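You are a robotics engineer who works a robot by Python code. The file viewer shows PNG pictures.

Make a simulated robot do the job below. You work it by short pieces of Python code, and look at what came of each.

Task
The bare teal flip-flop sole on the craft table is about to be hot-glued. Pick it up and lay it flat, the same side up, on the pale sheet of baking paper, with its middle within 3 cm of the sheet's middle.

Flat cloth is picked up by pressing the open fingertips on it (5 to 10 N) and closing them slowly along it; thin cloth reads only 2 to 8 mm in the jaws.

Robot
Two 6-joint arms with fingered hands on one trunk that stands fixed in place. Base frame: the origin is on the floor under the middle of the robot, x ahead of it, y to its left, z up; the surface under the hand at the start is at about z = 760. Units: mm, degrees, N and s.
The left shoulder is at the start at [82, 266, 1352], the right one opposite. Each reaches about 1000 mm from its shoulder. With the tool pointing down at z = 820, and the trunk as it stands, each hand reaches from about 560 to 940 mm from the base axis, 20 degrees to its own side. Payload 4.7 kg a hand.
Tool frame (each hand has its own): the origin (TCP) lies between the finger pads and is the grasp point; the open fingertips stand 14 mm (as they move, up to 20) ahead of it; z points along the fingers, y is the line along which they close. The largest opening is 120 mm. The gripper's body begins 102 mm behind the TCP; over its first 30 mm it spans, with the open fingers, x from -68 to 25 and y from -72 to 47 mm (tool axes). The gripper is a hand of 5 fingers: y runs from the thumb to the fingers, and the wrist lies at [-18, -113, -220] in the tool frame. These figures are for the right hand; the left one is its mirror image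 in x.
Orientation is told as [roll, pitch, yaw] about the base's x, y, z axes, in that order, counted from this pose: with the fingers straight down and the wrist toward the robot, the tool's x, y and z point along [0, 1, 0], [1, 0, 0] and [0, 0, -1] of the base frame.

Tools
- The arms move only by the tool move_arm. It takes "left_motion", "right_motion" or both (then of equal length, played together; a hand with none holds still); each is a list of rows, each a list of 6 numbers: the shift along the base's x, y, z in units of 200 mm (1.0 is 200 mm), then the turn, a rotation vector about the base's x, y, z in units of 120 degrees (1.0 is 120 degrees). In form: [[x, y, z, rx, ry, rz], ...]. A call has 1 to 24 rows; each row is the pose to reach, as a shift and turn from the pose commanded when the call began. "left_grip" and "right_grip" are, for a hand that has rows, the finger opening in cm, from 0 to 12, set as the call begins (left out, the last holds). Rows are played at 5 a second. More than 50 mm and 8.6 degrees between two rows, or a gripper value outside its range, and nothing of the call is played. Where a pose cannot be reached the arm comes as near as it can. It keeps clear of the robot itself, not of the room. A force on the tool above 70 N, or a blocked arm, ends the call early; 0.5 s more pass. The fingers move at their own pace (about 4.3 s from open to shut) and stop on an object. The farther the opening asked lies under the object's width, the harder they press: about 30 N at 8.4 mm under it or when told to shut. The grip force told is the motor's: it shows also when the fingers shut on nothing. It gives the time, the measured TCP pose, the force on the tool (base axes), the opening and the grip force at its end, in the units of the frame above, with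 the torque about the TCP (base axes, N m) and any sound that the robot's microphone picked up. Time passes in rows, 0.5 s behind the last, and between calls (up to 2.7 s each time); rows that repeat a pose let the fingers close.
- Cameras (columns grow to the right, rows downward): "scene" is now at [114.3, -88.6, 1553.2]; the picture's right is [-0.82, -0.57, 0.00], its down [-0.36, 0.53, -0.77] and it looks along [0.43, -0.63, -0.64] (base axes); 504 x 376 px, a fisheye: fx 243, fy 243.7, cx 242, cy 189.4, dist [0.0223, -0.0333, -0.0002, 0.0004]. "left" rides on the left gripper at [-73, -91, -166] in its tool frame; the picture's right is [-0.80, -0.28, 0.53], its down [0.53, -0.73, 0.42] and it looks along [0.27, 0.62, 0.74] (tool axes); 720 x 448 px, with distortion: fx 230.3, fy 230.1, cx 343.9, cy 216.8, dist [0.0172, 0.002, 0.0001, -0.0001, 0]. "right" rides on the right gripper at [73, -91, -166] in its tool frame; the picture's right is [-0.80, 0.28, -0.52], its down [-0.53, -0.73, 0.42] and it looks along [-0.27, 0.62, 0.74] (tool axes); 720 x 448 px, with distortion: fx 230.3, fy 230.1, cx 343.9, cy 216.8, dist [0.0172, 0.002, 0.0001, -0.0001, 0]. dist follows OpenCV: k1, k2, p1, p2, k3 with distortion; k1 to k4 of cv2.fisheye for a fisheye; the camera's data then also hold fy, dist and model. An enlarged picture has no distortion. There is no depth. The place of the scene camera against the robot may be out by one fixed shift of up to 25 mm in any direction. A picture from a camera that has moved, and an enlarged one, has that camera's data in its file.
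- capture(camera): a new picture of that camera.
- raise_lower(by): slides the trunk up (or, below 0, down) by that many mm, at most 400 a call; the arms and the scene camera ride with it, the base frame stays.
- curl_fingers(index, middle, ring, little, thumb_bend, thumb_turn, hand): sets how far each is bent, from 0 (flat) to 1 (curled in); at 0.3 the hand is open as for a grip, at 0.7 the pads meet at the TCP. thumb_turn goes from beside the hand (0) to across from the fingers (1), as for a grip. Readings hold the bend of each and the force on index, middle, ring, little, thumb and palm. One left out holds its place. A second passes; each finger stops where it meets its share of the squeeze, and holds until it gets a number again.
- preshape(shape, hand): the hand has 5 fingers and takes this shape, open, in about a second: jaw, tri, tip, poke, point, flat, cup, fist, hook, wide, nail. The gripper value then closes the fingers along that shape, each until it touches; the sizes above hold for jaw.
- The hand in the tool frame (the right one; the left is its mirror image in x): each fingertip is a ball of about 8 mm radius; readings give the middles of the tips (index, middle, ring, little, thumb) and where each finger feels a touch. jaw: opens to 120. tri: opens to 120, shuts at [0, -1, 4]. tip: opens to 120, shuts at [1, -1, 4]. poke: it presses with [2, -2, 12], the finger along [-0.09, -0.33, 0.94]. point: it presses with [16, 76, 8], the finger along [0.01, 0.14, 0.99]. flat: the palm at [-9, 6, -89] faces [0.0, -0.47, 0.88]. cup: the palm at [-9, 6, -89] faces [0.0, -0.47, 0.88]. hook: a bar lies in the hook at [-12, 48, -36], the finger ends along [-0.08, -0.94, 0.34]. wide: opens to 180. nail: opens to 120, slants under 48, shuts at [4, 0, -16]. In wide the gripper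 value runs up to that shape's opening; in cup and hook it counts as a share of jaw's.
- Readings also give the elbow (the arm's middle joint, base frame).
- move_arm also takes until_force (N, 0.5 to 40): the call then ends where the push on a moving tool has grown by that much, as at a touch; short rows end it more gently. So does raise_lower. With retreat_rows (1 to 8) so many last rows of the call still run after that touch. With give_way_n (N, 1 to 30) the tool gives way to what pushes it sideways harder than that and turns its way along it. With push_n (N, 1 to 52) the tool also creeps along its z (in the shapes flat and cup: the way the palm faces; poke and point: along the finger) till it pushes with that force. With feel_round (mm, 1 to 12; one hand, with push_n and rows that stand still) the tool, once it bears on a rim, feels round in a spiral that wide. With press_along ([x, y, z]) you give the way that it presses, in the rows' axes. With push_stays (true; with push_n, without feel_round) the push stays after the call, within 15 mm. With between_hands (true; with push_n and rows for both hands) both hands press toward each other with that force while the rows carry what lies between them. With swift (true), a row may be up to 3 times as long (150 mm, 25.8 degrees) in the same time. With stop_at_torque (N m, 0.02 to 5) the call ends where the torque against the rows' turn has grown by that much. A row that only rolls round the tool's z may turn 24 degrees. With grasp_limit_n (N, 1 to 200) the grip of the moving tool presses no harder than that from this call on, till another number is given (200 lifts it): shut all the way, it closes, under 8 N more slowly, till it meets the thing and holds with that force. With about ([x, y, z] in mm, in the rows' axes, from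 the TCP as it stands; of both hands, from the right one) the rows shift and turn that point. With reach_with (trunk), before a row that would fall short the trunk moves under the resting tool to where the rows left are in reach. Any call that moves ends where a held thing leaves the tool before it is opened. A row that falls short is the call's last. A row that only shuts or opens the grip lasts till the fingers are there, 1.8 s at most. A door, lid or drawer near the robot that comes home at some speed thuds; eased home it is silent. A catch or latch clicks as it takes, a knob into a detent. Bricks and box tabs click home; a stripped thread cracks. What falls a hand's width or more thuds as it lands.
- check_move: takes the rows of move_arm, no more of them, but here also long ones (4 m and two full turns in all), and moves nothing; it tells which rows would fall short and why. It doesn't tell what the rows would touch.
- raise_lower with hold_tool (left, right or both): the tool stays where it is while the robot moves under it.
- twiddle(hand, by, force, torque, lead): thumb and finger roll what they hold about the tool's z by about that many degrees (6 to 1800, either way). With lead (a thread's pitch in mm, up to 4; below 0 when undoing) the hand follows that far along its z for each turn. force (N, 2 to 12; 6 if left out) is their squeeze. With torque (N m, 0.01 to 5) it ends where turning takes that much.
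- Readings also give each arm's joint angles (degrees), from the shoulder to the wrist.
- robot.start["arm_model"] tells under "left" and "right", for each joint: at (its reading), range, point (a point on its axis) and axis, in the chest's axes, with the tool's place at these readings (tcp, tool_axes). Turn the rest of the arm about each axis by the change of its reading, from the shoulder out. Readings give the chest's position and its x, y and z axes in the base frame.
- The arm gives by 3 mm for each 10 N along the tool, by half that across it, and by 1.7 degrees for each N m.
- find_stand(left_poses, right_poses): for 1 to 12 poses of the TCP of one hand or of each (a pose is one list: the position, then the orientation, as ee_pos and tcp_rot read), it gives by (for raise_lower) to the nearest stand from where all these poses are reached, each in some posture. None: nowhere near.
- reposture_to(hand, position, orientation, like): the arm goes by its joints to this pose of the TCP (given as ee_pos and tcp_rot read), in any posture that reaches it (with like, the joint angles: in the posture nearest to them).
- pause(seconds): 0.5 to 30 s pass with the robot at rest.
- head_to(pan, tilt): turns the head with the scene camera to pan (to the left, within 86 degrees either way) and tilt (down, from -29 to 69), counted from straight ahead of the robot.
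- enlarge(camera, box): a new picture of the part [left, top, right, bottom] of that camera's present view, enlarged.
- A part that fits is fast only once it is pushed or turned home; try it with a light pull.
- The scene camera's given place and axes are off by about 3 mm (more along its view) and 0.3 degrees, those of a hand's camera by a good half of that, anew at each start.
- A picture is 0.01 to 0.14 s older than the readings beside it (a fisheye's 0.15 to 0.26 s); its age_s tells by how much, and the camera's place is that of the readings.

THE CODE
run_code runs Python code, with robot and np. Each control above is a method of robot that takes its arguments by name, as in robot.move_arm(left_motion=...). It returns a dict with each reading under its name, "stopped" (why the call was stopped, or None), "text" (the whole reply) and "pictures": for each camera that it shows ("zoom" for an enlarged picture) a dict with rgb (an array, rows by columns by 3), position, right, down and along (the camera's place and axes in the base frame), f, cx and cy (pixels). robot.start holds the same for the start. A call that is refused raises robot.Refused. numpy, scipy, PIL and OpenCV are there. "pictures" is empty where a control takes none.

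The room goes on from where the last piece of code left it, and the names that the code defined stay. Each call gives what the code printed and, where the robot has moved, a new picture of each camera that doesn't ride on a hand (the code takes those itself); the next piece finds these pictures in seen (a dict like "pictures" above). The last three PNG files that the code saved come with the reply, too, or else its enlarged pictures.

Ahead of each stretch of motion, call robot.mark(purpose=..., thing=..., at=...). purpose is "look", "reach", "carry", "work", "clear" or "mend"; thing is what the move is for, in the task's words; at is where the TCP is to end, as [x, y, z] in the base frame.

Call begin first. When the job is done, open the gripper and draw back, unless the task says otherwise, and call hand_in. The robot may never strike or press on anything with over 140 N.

Request:
begin()

```text
The code runs in /workdir/runs/start0.
t: 0.0
left_ee_pos: [728.0, 264.5, 964.2]
left_tcp_rot: [0.0, 0.1, 0.0]
left_ft_force: [-0.4, 0.1, -0.2]
left_wrist_torque: [0.02, 0.02, 0.0]
left_width: 119.6
left_finger_force: 0.1
left_shape: jaw
left_bend: [0.3, 0.3, 0.3, 0.3, 0.3, 0.97]
left_finger forces: [0.0, 0.0, 0.1, 0.0, 0.0, 0.1]
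left_fingertips: [[-6.5, 68.6, 4.3], [12.9, 68.0, 5.4], [32.7, 68.9, 0.4], [50.9, 67.2, -22.1], [0.1, -69.4, 2.5]]
left_joint angles: [32.3, 13.0, 0.0, 96.4, 9.5, -90.4, 10.2]
left_elbow: [337.7, 335.7, 1018.5]
right_ee_pos: [447.1, -576.6, 1034.8]
right_tcp_rot: [0.1, 0.1, 0.1]
right_ft_force: [0.4, 0.7, -0.5]
right_wrist_torque: [0.02, -0.02, 0.05]
right_width: 119.6
right_finger_force: 0.0
right_shape: jaw
right_bend: [0.3, 0.3, 0.3, 0.3, 0.3, 0.97]
right_finger forces: [0.0, 0.1, 0.1, 0.1, 0.0, 0.0]
right_fingertips: [[7.0, 68.4, 4.3], [-13.6, 68.4, 4.9], [-32.3, 69.2, 0.4], [-51.5, 67.0, -21.9], [0.2, -68.2, 3.2]]
right_joint angles: [-30.2, 102.2, 0.0, 121.1, 52.3, -28.3, 51.9]
right_elbow: [70.0, -685.8, 1432.4]
trunk travel left (down, up): [-825.0, 115.0]
chest position: [3.8, -1.9, 1348.0]
chest axes: [[1.0, 0.0002, -0.0033], [-0.0002, 1.0, 0.0016], [0.0033, -0.0016, 1.0]]
head pan, tilt: [-55.5, 39.7]
at 0 s; pictures: scene
```

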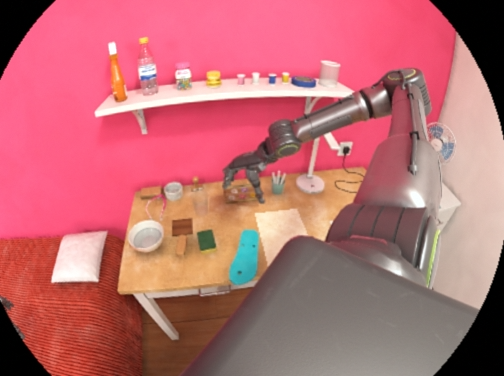

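```python
from PIL import Image
import cv2
print(robot.start.keys())
s=robot.capture(camera='scene'); P=s['pictures']['scene']
print({k:v for k,v in P.items() if k!='rgb'})
z=robot.enlarge(camera='scene',box=[190,170,370,305]); Z=z['pictures']['zoom']
print({k:v for k,v in Z.items() if k!='rgb'},Z['rgb'].shape)
Image.fromarray(Z['rgb']).save('z.png')
r=robot.capture(camera='right'); R0=r['pictures']['right']
print({k:v for k,v in R0.items() if k!='rgb'})
Image.fromarray(R0['rgb']).resize((1440,896),Image.LANCZOS).save('r.png')
Image.fromarray(P['rgb']).resize((1512,1128),Image.LANCZOS).save('s.png')
print(robot.start['arm_model'])
```

```text
dict_keys(['stopped', 'text', 't', 'left_ee_pos', 'left_tcp_rot', 'left_ft_force', 'left_wrist_torque', 'left_width', 'left_finger_force', 'left_shape', 'left_bend', 'left_finger forces', 'left_fingertips', 'left_joint angles', 'left_elbow', 'right_ee_pos', 'right_tcp_rot', 'right_ft_force', 'right_wrist_torque', 'right_width', 'right_finger_force', 'right_shape', 'right_bend', 'right_finger forces', 'right_fingertips', 'right_joint angles', 'right_elbow', 'trunk travel left (down, up)', 'chest position', 'chest axes', 'head pan, tilt', 'pictures', 'arm_model'])
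{'position': array([ 114.3,  -88.6, 1553.2]), 'right': array([-0.8239, -0.5668,  0.0018]), 'down': array([-0.3642,  0.527 , -0.7679]), 'along': array([ 0.4343, -0.6333, -0.6406]), 'f': 243.0, 'cx': 242.0, 'cy': 189.4, 'fy': 243.7, 'dist': array([ 0.0223, -0.0333, -0.0002,  0.0004]), 'model': 'fisheye', 'age_s': 0.195}
{'position': array([ 114.3,  -88.6, 1553.2]), 'right': array([-0.8239, -0.5668,  0.0018]), 'down': array([-0.3642,  0.527 , -0.7679]), 'along': array([ 0.4343, -0.6333, -0.6406]), 'f': 579.9, 'cx': 135.8, 'cy': 111.4, 'age_s': 0.195} (504, 504, 3)
{'position': array([ 355.5, -506.4, 1199.7]), 'right': array([ 0.2829, -0.8041,  0.5229]), 'down': array([-0.7313, -0.5336, -0.4249]), 'along': array([ 0.6206, -0.2623, -0.739 ]), 'f': 230.3, 'cx': 343.9, 'cy': 216.8, 'fy': 230.1, 'dist': array([ 0.0172,  0.002 ,  0.0001, -0.0001,  0.    ]), 'model': 'radial', 'age_s': 0.04}
{'left': {'at': [32.29, 12.97, 0.0, 96.38, 9.51, -90.36, 10.18], 'range': [[-66.0, 170.0], [-23.0, 147.0], [0.0, 0.0], [2.0, 144.0], [-164.0, 164.0], [-115.0, 115.0], [-172.0, 172.0]], 'point': [[65.6, 193.5, 0.2], [77.5, 268.0, 3.5], [146.1, 290.8, -102.3], [333.4, 338.8, -332.5], [435.0, 325.6, -294.4], [607.7, 286.6, -160.9], [641.0, 286.4, -204.7]], 'axis': [[0.001, -0.9558, -0.294], [0.8437, -0.157, 0.5133], [0.0, 0.0, 0.0], [-0.0385, -0.9715, -0.2339], [-0.7789, 0.1758, -0.602], [-0.1413, -0.9844, -0.1046], [-0.6061, 0.0025, 0.7954]], 'slides': [False, False, False, False, False, False, False], 'tcp': [722.3, 268.1, -380.6], 'tool_axes': [[0.0007, 1.0, -0.0026], [1.0, -0.0007, 0.0053], [0.0053, -0.0026, -1.0]]}, 'right': {'at': [-30.15, 102.25, 0.0, 121.05, 52.33, -28.3, 51.92], 'range': [[-66.0, 170.0], [-23.0, 147.0], [0.0, 0.0], [2.0, 144.0], [-164.0, 164.0], [-115.0, 115.0], [-172.0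, 172.0]], 'point': [[65.6, -189.1, 0.9], [54.4, -263.7, 3.8], [48.7, -388.4, 32.6], [63.6, -684.2, 84.3], [156.7, -674.6, 27.9], [326.2, -591.6, -88.4], [359.5, -591.6, -132.2]], 'axis': [[-0.001, -0.9549, 0.2971], [-0.8663, 0.1492, 0.4768], [0.0, 0.0, 0.0], [0.4977, 0.1737, 0.8498], [0.7648, 0.3743, -0.5244], [0.628, -0.6149, 0.4771], [0.6052, 0.0005, -0.7961]], 'slides': [False, False, False, False, False, False, False], 'tcp': [440.6, -573.8, -308.2], 'tool_axes': [[-0.0021, 1.0, -0.001], [1.0, 0.0021, 0.0043], [0.0043, -0.001, -1.0]]}}
at 0 s; pictures: z.png, r.png, s.png
```

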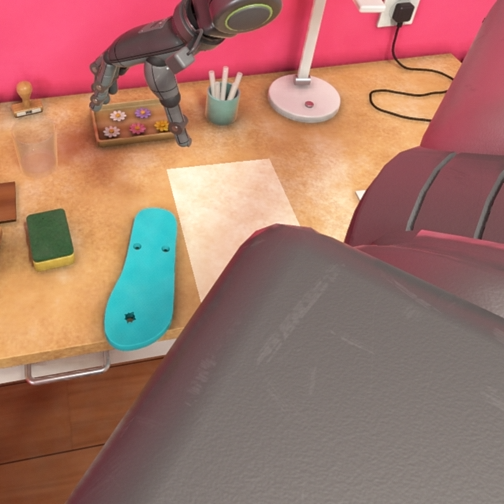

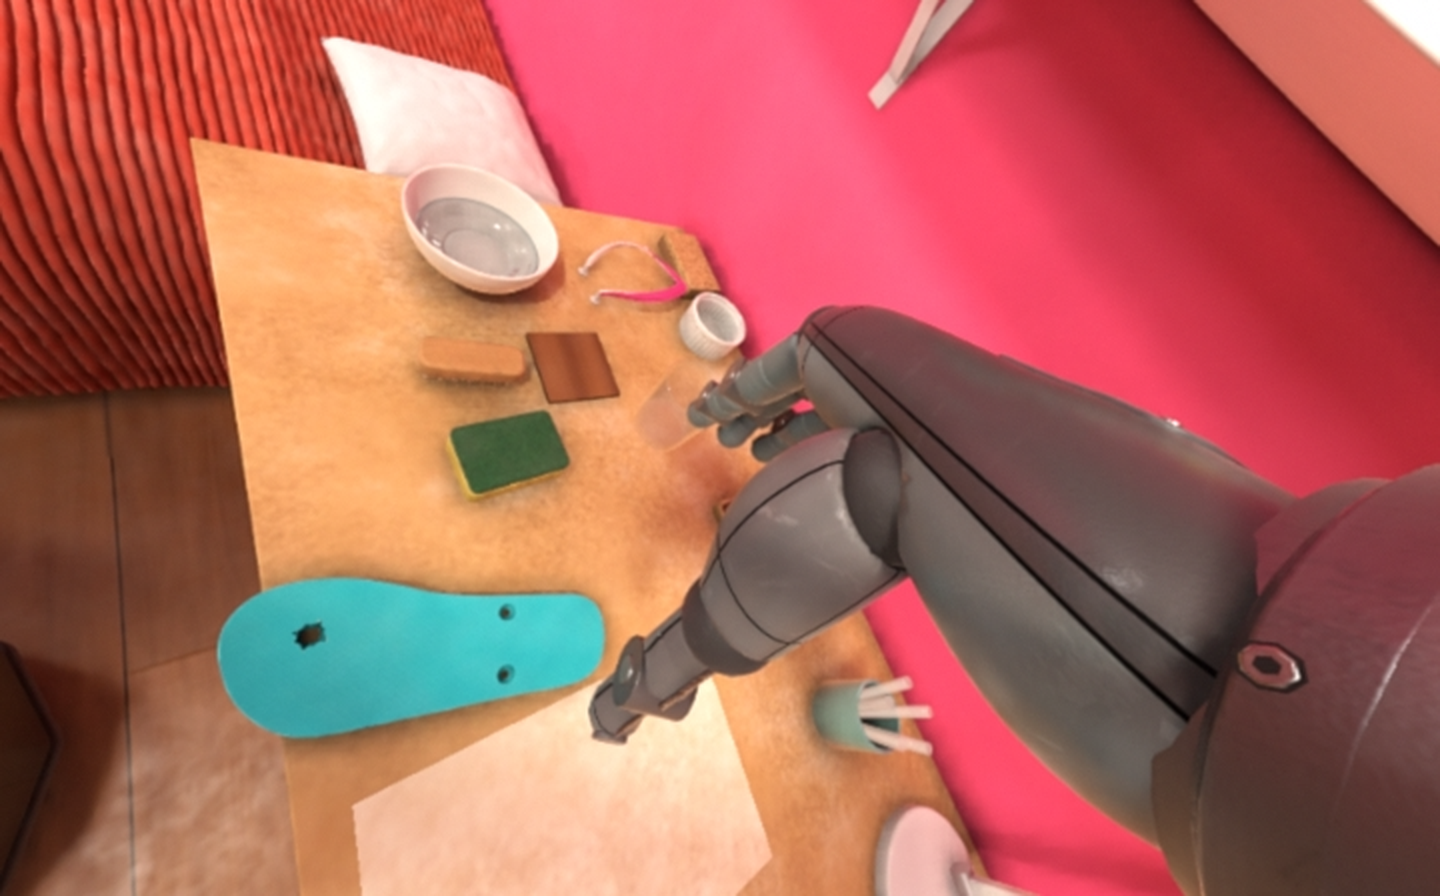

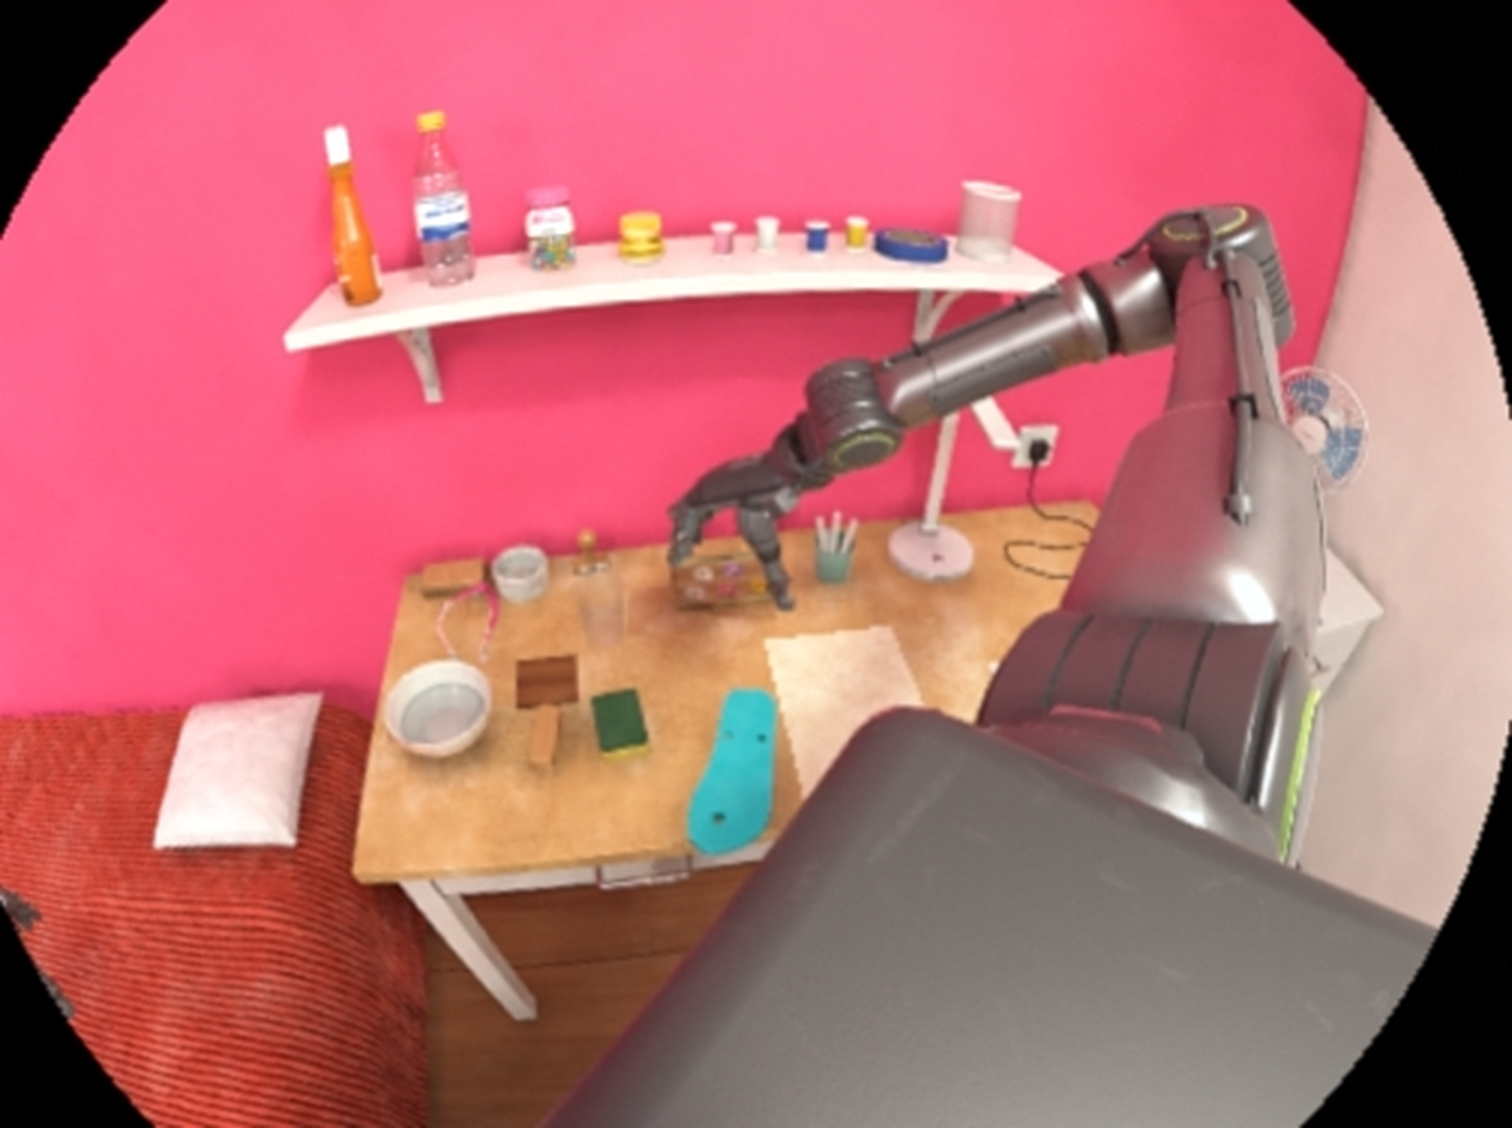

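```python
def ray(P,u,v):
    f=P['f']; fy=P.get('fy',f)
    K=np.array([[f,0,P['cx']],[0,fy,P['cy']],[0,0,1.]])
    pt=np.array([[[u,v]]],float)
    if P.get('model')=='fisheye': x,y=cv2.fisheye.undistortPoints(pt,K,np.array(P['dist']))[0,0]
    elif 'dist' in P: x,y=cv2.undistortPoints(pt,K,np.array(P['dist']))[0,0]
    else: x,y=(u-P['cx'])/f,(v-P['cy'])/fy
    d=x*P['right']+y*P['down']+P['along']
    return np.array(P['position']),d/np.linalg.norm(d)
def onz(P,u,v,z):
    o,d=ray(P,u,v); return o+d*(z-o[2])/d[2]
def tri(*obs):
    A=np.zeros((3,3));b=np.zeros(3);L=[]
    for P,u,v in obs:
        o,d=ray(P,u,v);M=np.eye(3)-np.outer(d,d);A+=M;b+=M@o;L.append((M,o))
    p=np.linalg.solve(A,b)
    return p.round(1),[round(np.linalg.norm(M@(p-o)),1) for M,o in L]
def proj(P,X):
    X=np.atleast_2d(X)-P['position']; c=np.stack([X@P['right'],X@P['down'],X@P['along']],1)
    f=P['f']; fy=P.get('fy',f)
    K=np.array([[f,0,P['cx']],[0,fy,P['cy']],[0,0,1.]])
    if P.get('model')=='fisheye': return cv2.fisheye.projectPoints(c[None],np.zeros(3),np.zeros(3),K,np.array(P['dist']))[0].reshape(-1,2)
    return cv2.projectPoints(c,np.zeros(3),np.zeros(3),K,np.array(P.get('dist',np.zeros(5))))[0].reshape(-1,2)
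h=lambda u,v:(R0,u/2-.25,v/2-.25)
for n,a,b in [('toe hole',(130,317),(310,635)),('h1',(137,246),(506,611)),('h2',(166,249),(505,674)),('paper far right',(269.5,159),(772,858)),]:
    print(n,tri((Z,*a),h(*b)),onz(Z,*a,760).round(),onz(*h(*b),760).round())
print('table corner',tri((P,356/3-.33,876/3-.33),h(191,139)))
print('table corner far',tri((P,406/3-.33,576/3-.33),h(694,232)))
print('paper near left',onz(*h(353,805),760),'far left',onz(Z,167,169,760))
print('edge',onz(*h(191,139),760),onz(*h(300,895),760))
z=robot.enlarge(camera='right',box=[95,230,325,448]); ZR=z['pictures']['zoom']; Image.fromarray(ZR['rgb']).save('zr.png')
z=robot.enlarge(camera='scene',box=[220,200,315,295]); Z2=z['pictures']['zoom']; Image.fromarray(Z2['rgb']).resize((1008,1008),Image.LANCZOS).save('z2.png')
l=robot.capture(camera='left'); L0=l['pictures']['left'];Image.fromarray(L0['rgb']).resize((1440,896),Image.LANCZOS).save('l.png')
```

```text
toe hole (array([ 378.4, -458.2,  786.9]), [np.float64(1.1), np.float64(1.1)]) [ 387. -472.  760.] [ 381. -455.  760.]
h1 (array([ 437.7, -561.6,  796.1]), [np.float64(1.6), np.float64(1.6)]) [ 451. -585.  760.] [ 447. -566.  760.]
h2 (array([ 398.9, -585. ,  791.8]), [np.float64(2.7), np.float64(2.7)]) [ 408. -607.  760.] [ 405. -590.  760.]
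paper far right (array([ 356.8, -891.8,  761.8]), [np.float64(6.0), np.float64(6.0)]) [ 356. -902.  760.] [ 359. -886.  760.]
table corner (array([ 689.5, -117.1,  764.6]), [np.float64(1.9), np.float64(1.9)])
table corner far (array([1126.8, -537.3,  751.4]), [np.float64(1.8), np.float64(1.8)])
paper near left [ 307.67399036 -539.96824649  760.        ] far left [ 505.8192768  -765.24283538  760.        ]
edge [ 690.71333383 -113.90410062  760.        ] [ 266.57444469 -540.81663198  760.        ]
at 0 s; pictures: zr.png, z2.png, l.png
```

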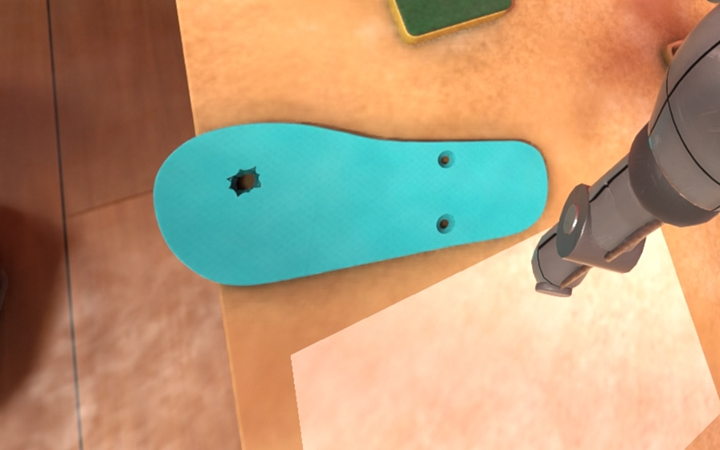

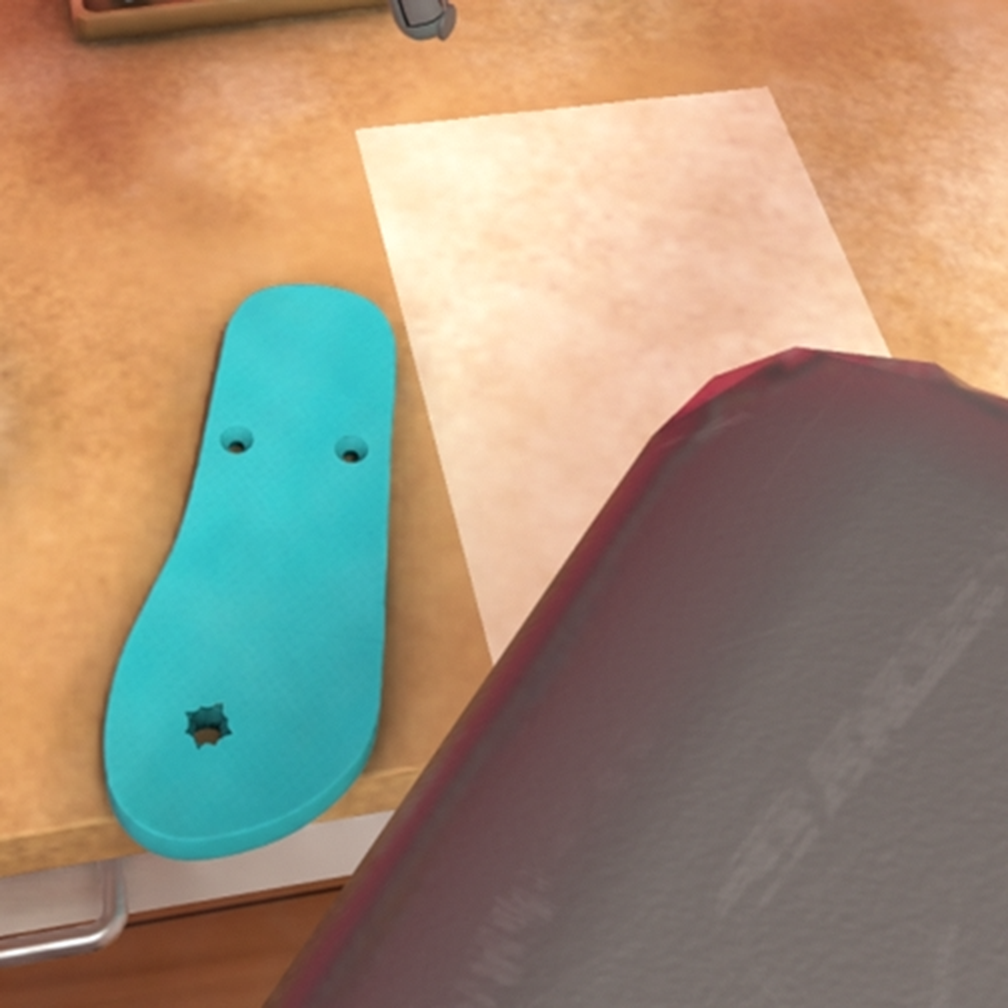

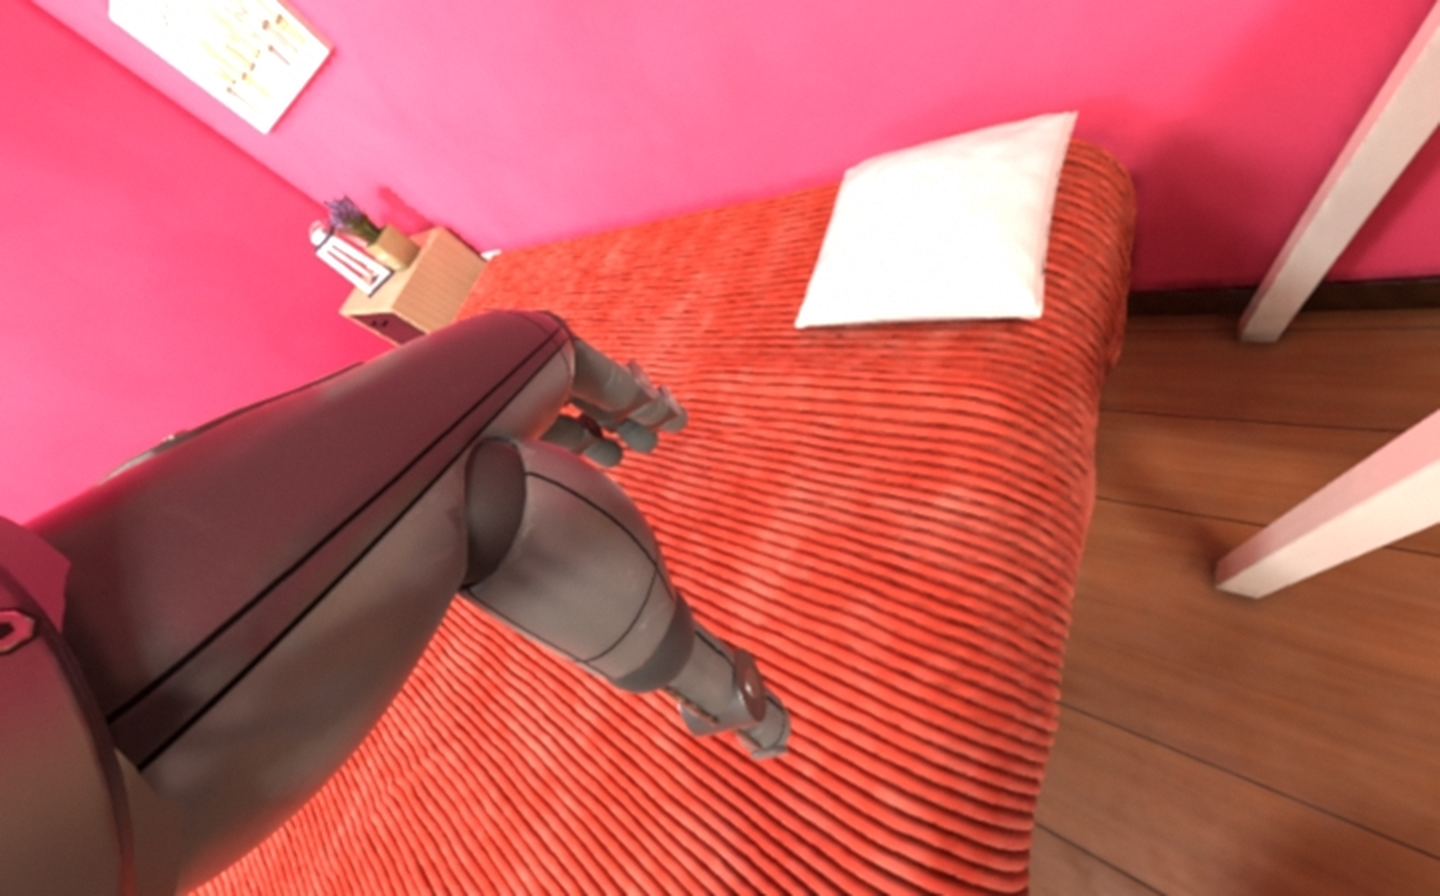

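```python
from scipy.optimize import least_squares
z2=lambda u,v:(Z2,(u+.5)/2-.5,(v+.5)/2-.5)
print(Z2['rgb'].shape,ZR['rgb'].shape)
pairs=[(z2(208,724),(ZR,244,181),1),(z2(236.5,439),(ZR,446,159),1),(z2(351.5,449),(ZR,445,224),1),(z2(768,87),h(772,858),0),((P,356/3-.33,874/3-.33),h(191,139),0),((P,406/3-.33,576/3-.33),h(694,232),0)]
def res(x,zt):
    s=x[:3];r=[]
    for a,b,k in pairs:
        A=dict(a[0]);A['position']=A['position']+s
        r+=list((onz(A,a[1],a[2],zt+k*x[3])-onz(*b,zt+k*x[3]))[:2]*(0.3 if a[0] is P else 1))
    A=dict(Z2);A['position']=A['position']+s
    # paper's left edge line
    p=onz(ZR,291,354,zt);q=onz(ZR,530,238,zt);n=np.cross(q-p,[0,0,1]);n/=np.linalg.norm(n)
    for uv in [(356,130),(492,660)]: r.append((onz(A,*z2(*uv)[1:],zt)-p)@n*.7)
    p=onz(ZR,176,0,zt);q=onz(ZR,243,449,zt);n=np.cross(q-p,[0,0,1]);n/=np.linalg.norm(n)
    for uv in [(0,836),(410,766)]: r.append((onz(A,*z2(*uv)[1:],zt)-p)@n*.7)
    return r+list(s/15)
for zt in (750,760,770):
    f=least_squares(res,[0,0,0,15],args=(zt,));print(zt,f.x.round(1),f.fun.round(1))
f=least_squares(res,[0,0,0,15],args=(760,));SH=f.x[:3]
def sh(P):
    A=dict(P);A['position']=A['position']+SH;return A
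def top(P,z,x0=100,x1=700,y0=-950,y1=-350,sc=1.5):
    # rows: x decreasing downward ; cols: y decreasing to right
    xs=np.arange(x1,x0,-1/sc);ys=np.arange(y1,y0,-1/sc)
    X,Y=np.meshgrid(xs,ys,indexing='ij')
    uv=proj(P,np.stack([X.ravel(),Y.ravel(),np.full(X.size,z)],1).astype(float)).reshape(*X.shape,2).astype(np.float32)
    im=cv2.remap(P['rgb'],uv[...,0],uv[...,1],cv2.INTER_CUBIC)
    for x in range(x0,x1+1,50):
        r=int((x1-x)*sc);cv2.line(im,(0,r),(im.shape[1],r),(90,90,90),1);cv2.putText(im,str(x),(2,r-2),0,.4,(0,0,255))
    for y in range(y0,y1+1,50):
        c=int((y1-y)*sc);cv2.line(im,(c,0),(c,im.shape[0]),(90,90,90),1);cv2.putText(im,str(y),(c+2,12),0,.4,(0,0,255))
    return im
Image.fromarray(top(R0,775)).save('t1.png');Image.fromarray(top(sh(Z),775)).save('t2.png')
def sole(P,z):
    im=P['rgb'].astype(int);m=((im[...,1]-im[...,0]>60)&(im[...,2]-im[...,0]>60)).astype(np.uint8)
    cs,_=cv2.findContours(m,cv2.RETR_EXTERNAL,cv2.CHAIN_APPROX_NONE);c=max(cs,key=cv2.contourArea)[:,0]
    W=np.array([onz(P,u,v,z)[:2] for u,v in c],np.float32)
    M=cv2.moments(W);cen=np.array([M['m10'],M['m01']])/M['m00'];ang=.5*np.arctan2(2*M['mu11'],M['mu20']-M['mu02'])
    return W,cen,ang
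for Q in (ZR,sh(Z2)):
    W,cen,ang=sole(Q,776);print(cen,np.degrees(ang),cv2.minAreaRect(W))
    a=np.array([np.cos(ang),np.sin(ang)]);b=np.array([-a[1],a[0]]);U=(W-cen)@a;V=(W-cen)@b
    print(U.min(),U.max())
    for u in range(-100,141,20):
        k=abs(U-u)<2
        if k.any():print(u,V[k].min().round(1),V[k].max().round(1),np.ptp(V[k]).round(1))
pc=[onz(ZR,291,354,760),onz(sh(Z2),*z2(356,130)[1:],760),onz(sh(Z2),*z2(768,87)[1:],760),onz(*h(772,858),760)]
print(np.round(pc,1),np.linalg.norm(pc[0]-pc[1]),np.linalg.norm(pc[2]-pc[1]),(pc[0]+pc[2])/2,np.degrees(np.arctan2(*(pc[1]-pc[0])[1::-1])))
```

```text
(504, 504, 3) (450, 720, 3)
750 [-1.7 12.3 -3.7 15.6] [ 1.4  0.7  0.6  0.   0.4  0.5 -1.9 -2.1  0.6 -0.6 -3.9  4.8  0.4 -0.4
 -0.8 -0.  -0.1  0.8 -0.2]
760 [  3.6   2.9 -11.3  15.1] [ 1.4  0.7  0.7  0.   0.4  0.5 -1.8 -2.1  0.6 -0.6 -3.7  4.8  0.4 -0.4
 -0.7  0.   0.2  0.2 -0.8]
770 [  8.9  -6.4 -18.8  14.7] [ 1.4  0.7  0.7  0.   0.4  0.5 -1.8 -2.1  0.6 -0.5 -3.6  4.7  0.4 -0.4
 -0.6  0.1  0.6 -0.4 -1.3]
[ 402.9669436  -532.44953065] -66.21892526845036 ((405.6171875, -536.0191650390625), (95.34458923339844, 252.4917755126953), 26.011098861694336)
-122.46788047122806 130.63225820400103
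-100 -32.9 41.5 74.3
-80 -45.9 45.5 91.4
-60 -49.2 46.2 95.4
-40 -47.6 43.5 91.1
-20 -45.6 39.8 85.4
0 -43.3 36.7 80.0
20 -41.0 35.8 76.7
40 -38.7 36.2 74.9
60 -36.4 36.6 73.0
80 -34.6 37.8 72.4
100 -32.4 38.2 70.6
120 -26.2 32.8 59.0
[ 401.65698744 -528.01734006] -66.45437503308966 ((403.1456604003906, -532.4383544921875), (96.38080596923828, 261.5982971191406), 24.001258850097656)
-126.26063047565832 135.4271889669353
-100 -36.2 41.9 78.1
-80 -46.8 46.6 93.4
-60 -49.1 47.3 96.4
-40 -47.9 44.9 92.7
-20 -45.8 40.9 86.6
0 -43.7 37.3 81.0
20 -41.4 36.3 77.8
40 -38.8 36.3 75.1
60 -36.8 37.1 73.8
80 -35.5 37.9 73.3
100 -32.8 38.3 71.0
120 -28.3 34.3 62.6
[[ 307.8 -540.   760. ]
 [ 504.  -752.   760. ]
 [ 357.3 -888.1  760. ]
 [ 359.1 -886.   760. ]] 288.83865304149424 200.16250539695838 [ 332.51939148 -714.09616572  760.        ] -47.20823537643704
at 0 s; pictures: t1.png, t2.png
```

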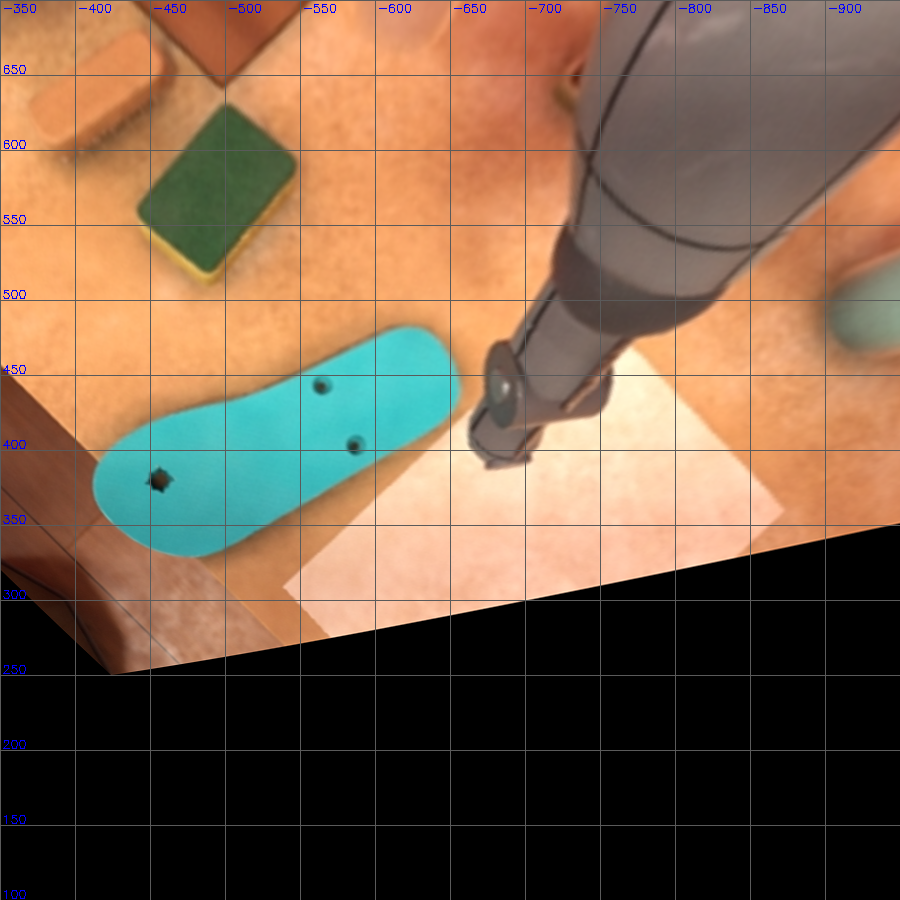

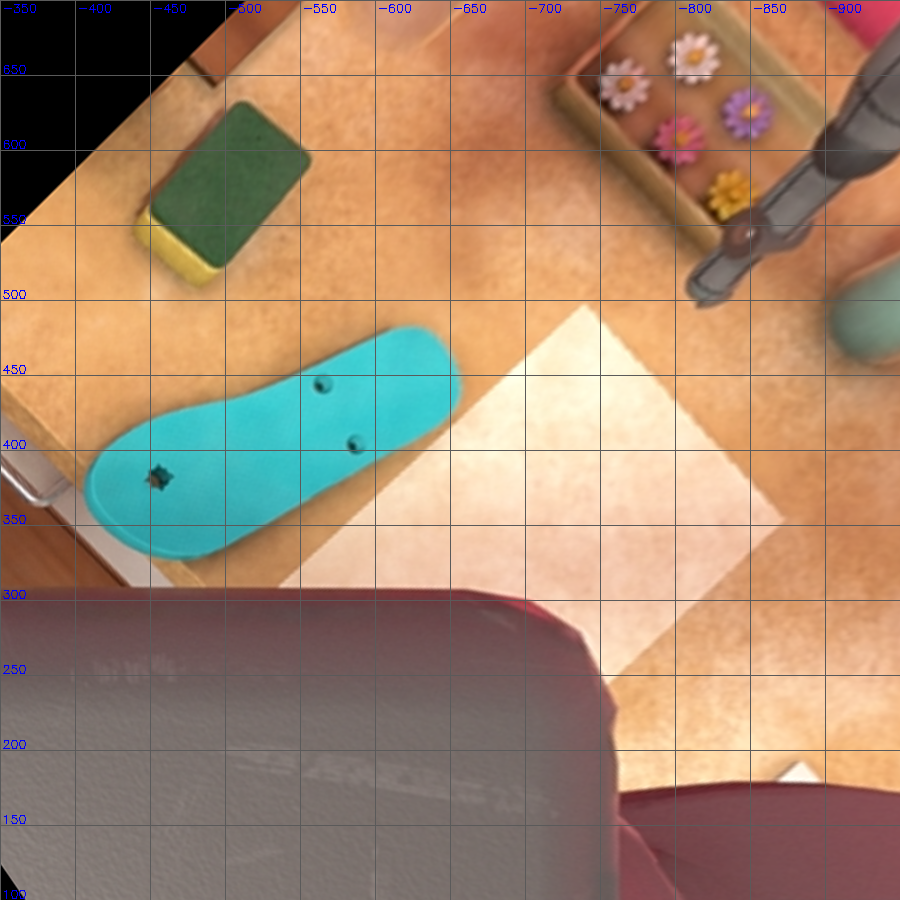

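```python
z=robot.enlarge(camera='scene',box=[270,80,390,200]); Z3=z['pictures']['zoom']; Image.fromarray(Z3['rgb']).resize((1008,1008),Image.LANCZOS).save('z3.png')
print('lamp base',onz(sh(P),310,176,780))
from scipy.spatial.transform import Rotation as Rot
cur=np.array(robot.start['right_ee_pos'])
def row(p,yaw,c=cur,y0=0): return list((np.array(p)-c)/200)+[0,0,(yaw-y0)/120]
for ye in (24,34,43):
    rows=[row([400,-533,850],23),row([400,-533,778],23),row([400,-533,830],23),row([330,-716,830],ye),row([330,-716,778],ye),row([330,-716,900],ye)]
    print(ye,robot.check_move(right_motion=rows)['text'])
    print(robot.find_stand(right_poses=[[400,-533,778,0,0,23],[330,-716,778,0,0,ye],[330,-716,900,0,0,ye]])['text'])
```

```text
lamp base [  396.52498697 -1140.04451232   780.        ]
24 every row is in reach
right fingertips at the last pose, as now bent (base frame): [[386.0, -682.0, 899.0], [395.0, -700.0, 898.0], [404.0, -718.0, 903.0], [409.0, -735.0, 925.0], [264.0, -744.0, 900.0]]
by: 0.0
34 every row is in reach
right fingertips at the last pose, as now bent (base frame): [[380.0, -672.0, 899.0], [391.0, -688.0, 898.0], [403.0, -704.0, 903.0], [411.0, -720.0, 925.0], [270.0, -755.0, 900.0]]
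by: 0.0
43 every row is in reach
right fingertips at the last pose, as now bent (base frame): [[372.0, -664.0, 899.0], [386.0, -679.0, 898.0], [400.0, -693.0, 903.0], [411.0, -707.0, 925.0], [277.0, -763.0, 900.0]]
by: -100.0
at 0 s; pictures: scene, z3.png
```

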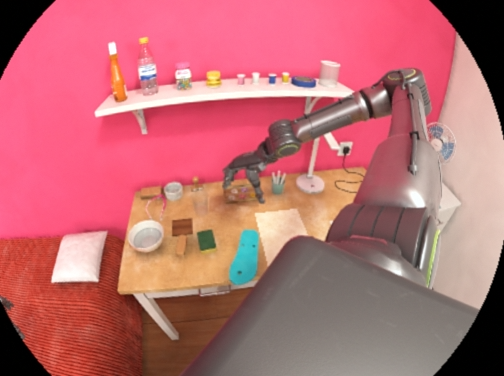

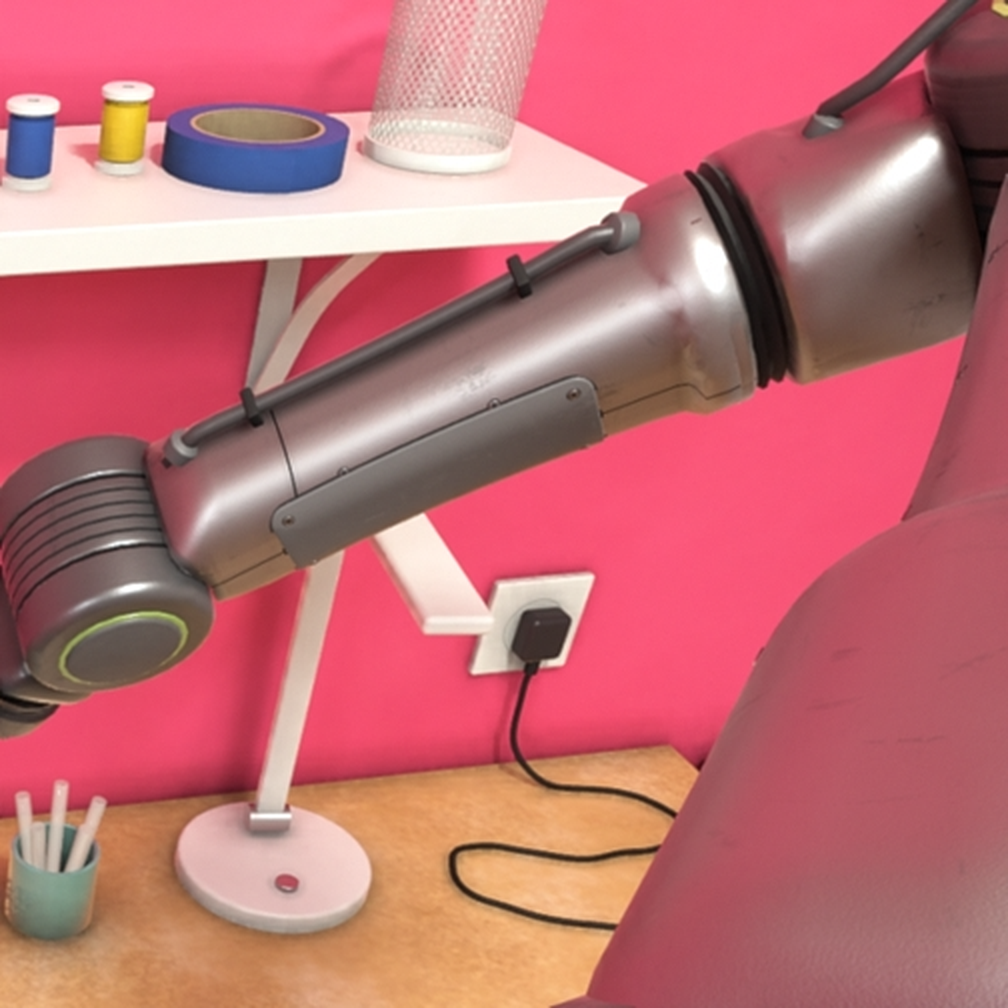

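```python
z3=lambda u,v:(sh(Z3),(u+.5)/2-.5,(v+.5)/2-.5)
print('hinge',onz(*z3(270,822),790).round(),'base c',onz(*z3(272,860),778).round(),'button',onz(*z3(287,882),780).round())
for zz in (1050,1080,1110,1140,1170,1200): print(zz,'tip',onz(*z3(455,622),zz).round(),'mid',onz(*z3(398,525),zz).round(),'post top',onz(*z3(348,440),zz).round())
AM=robot.start['arm_model']['right'];C0=np.array(robot.start['chest position']);CA=np.array(robot.start['chest axes'])
def fk(q):
    R=np.eye(3);t=np.zeros(3);pts=[]
    for i in range(7):
        p=np.array(AM['point'][i]);a=np.array(AM['axis'][i]);pts.append(R@p+t)
        Ri=Rot.from_rotvec(a*np.radians(q[i]-AM['at'][i])).as_matrix()
        t=R@(p-Ri@p)+t;R=R@Ri
    return (R@np.array(AM['tcp'])+t)@CA+C0, CA.T@R@np.array(AM['tool_axes']).T, np.array(pts)@CA+C0
T0=np.array([[0,1,0],[1,0,0],[0,0,-1.]]).T
def ik(p,yaw,q0):
    Rt=Rot.from_euler('z',yaw,degrees=True).as_matrix()@T0
    def r(q):
        a,b,_=fk(q);return np.r_[a-p,Rot.from_matrix(b@Rt.T).as_rotvec()*300,q[2]]
    return least_squares(r,q0).x
q=np.array(AM['at'])
for p,y in [([400,-533,850],23),([400,-533,778],23),([330,-716,830],43),([330,-716,778],43),([330,-716,880],43),([350,-670,920],30)]:
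    q=ik(np.array(p),y,q);print(p,y,q.round(),fk(q)[2][[3,5,6]].round().tolist())
```

```text
hinge [  389. -1118.   790.] base c [  373. -1088.   778.] button [  352. -1066.   780.]
1050 tip [  280. -1024.  1050.] mid [  354. -1135.  1050.] post top [  432. -1253.  1050.]
1080 tip [ 270. -967. 1080.] mid [  339. -1071.  1080.] post top [  413. -1182.  1080.]
1110 tip [ 260. -910. 1110.] mid [  325. -1007.  1110.] post top [  394. -1111.  1110.]
1140 tip [ 250. -852. 1140.] mid [ 310. -943. 1140.] post top [  375. -1039.  1140.]
1170 tip [ 240. -795. 1170.] mid [ 296. -879. 1170.] post top [ 355. -968. 1170.]
1200 tip [ 231. -738. 1200.] mid [ 282. -815. 1200.] post top [ 336. -897. 1200.]
[400, -533, 850] 23 [-20.  59.  -0. 110.  66. -46. -17.] [[-17.0, -629.0, 1136.0], [303.0, -594.0, 1070.0], [333.0, -581.0, 1026.0]]
[400, -533, 778] 23 [-18.  49.   0. 101.  64. -46. -28.] [[-16.0, -585.0, 1075.0], [303.0, -594.0, 998.0], [333.0, -581.0, 954.0]]
[330, -716, 830] 43 [-19.  67.  -0.  72. 116. -57. -87.] [[2.0, -659.0, 1191.0], [259.0, -806.0, 1050.0], [283.0, -784.0, 1006.0]]
[330, -716, 778] 43 [-15.  61.   0.  65. 111. -60. -91.] [[18.0, -639.0, 1144.0], [259.0, -806.0, 998.0], [283.0, -784.0, 954.0]]
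[330, -716, 880] 43 [-24.  75.   0.  78. 123. -54. -85.] [[-4.0, -676.0, 1244.0], [259.0, -806.0, 1100.0], [283.0, -784.0, 1056.0]]
[350, -670, 920] 30 [-34.  84.   0.  95. 123. -33. -64.] [[-11.0, -686.0, 1314.0], [261.0, -742.0, 1140.0], [289.0, -726.0, 1096.0]]
at 0 s; pictures: none, as the robot has not moved
```

```python
cmd=np.array([447.1,-576.6,1034.8]);cyaw=0.1
def go(pts,**kw):
    global cmd,cyaw
    rows=[list((np.array(p[:3])-cmd)/200)+[0,0,(p[3]-cyaw)/120] for p in pts]
    r=robot.move_arm(right_motion=[[float(x) for x in w] for w in rows],**kw)
    if r['stopped']: cmd=np.array(r['right_ee_pos']);cyaw=r['right_tcp_rot'][2]
    else: cmd=np.array(pts[-1][:3],float);cyaw=pts[-1][3]
    print('\n'.join(l for l in r['text'].split('\n') if not l.startswith('left')))
    return r
def line(p,n):
    a=np.r_[cmd,cyaw];b=np.array(p,float)
    return [a+(b-a)*(0.5*s+0.5*(3*s*s-2*s**3)) for s in np.arange(1,n+1)/n]
robot.mark(purpose='reach',thing='teal flip-flop sole',at=[400,-534,779])
r=go(line([400,-534,825,23],8),right_grip=10.4)
R1=robot.capture(camera='right')['pictures']['right']
Image.fromarray(R1['rgb']).resize((1440,896),Image.LANCZOS).save('r.png')
Z4=robot.enlarge(camera='scene',box=[200,100,400,300])['pictures']['zoom'];Image.fromarray(Z4['rgb']).resize((1008,1008),Image.LANCZOS).save('z.png')
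Image.fromarray(top(R1,775)).save('t1.png')
```

```text
t: 3.0
right_ee_pos: [396.1, -532.4, 827.6]
right_tcp_rot: [0.2, 0.2, 22.8]
right_ft_force: [-1.0, 0.0, 0.0]
right_wrist_torque: [-0.03, 0.03, -0.03]
right_width: 104.5
right_finger_force: 0.0
right_shape: jaw
right_bend: [0.36, 0.36, 0.35, 0.36, 0.35, 0.98]
right_finger forces: [0.0, 0.1, 0.0, 0.1, 0.1, 0.0]
right_fingertips: [[6.2, 59.7, 4.7], [-13.0, 60.0, 4.4], [-32.8, 61.7, 0.2], [-51.0, 61.4, -18.9], [0.2, -61.9, 4.3]]
right_joint angles: [-20.2, 56.0, 0.0, 108.2, 64.7, -45.8, -18.9]
right_elbow: [-23.3, -618.9, 1116.3]
right joints allow a turn about the tool's z of: [110.0, -100.0]
trunk travel left (down, up): [-825.0, 115.0]
chest position: [2.7, -1.9, 1349.2]
chest axes: [[1.0, 0.0, -0.0029], [0.0, 1.0, 0.0014], [0.0029, -0.0014, 1.0]]
head pan, tilt: [-55.5, 39.7]
at 3 s; pictures: scene, r.png, z.png, t1.png
```

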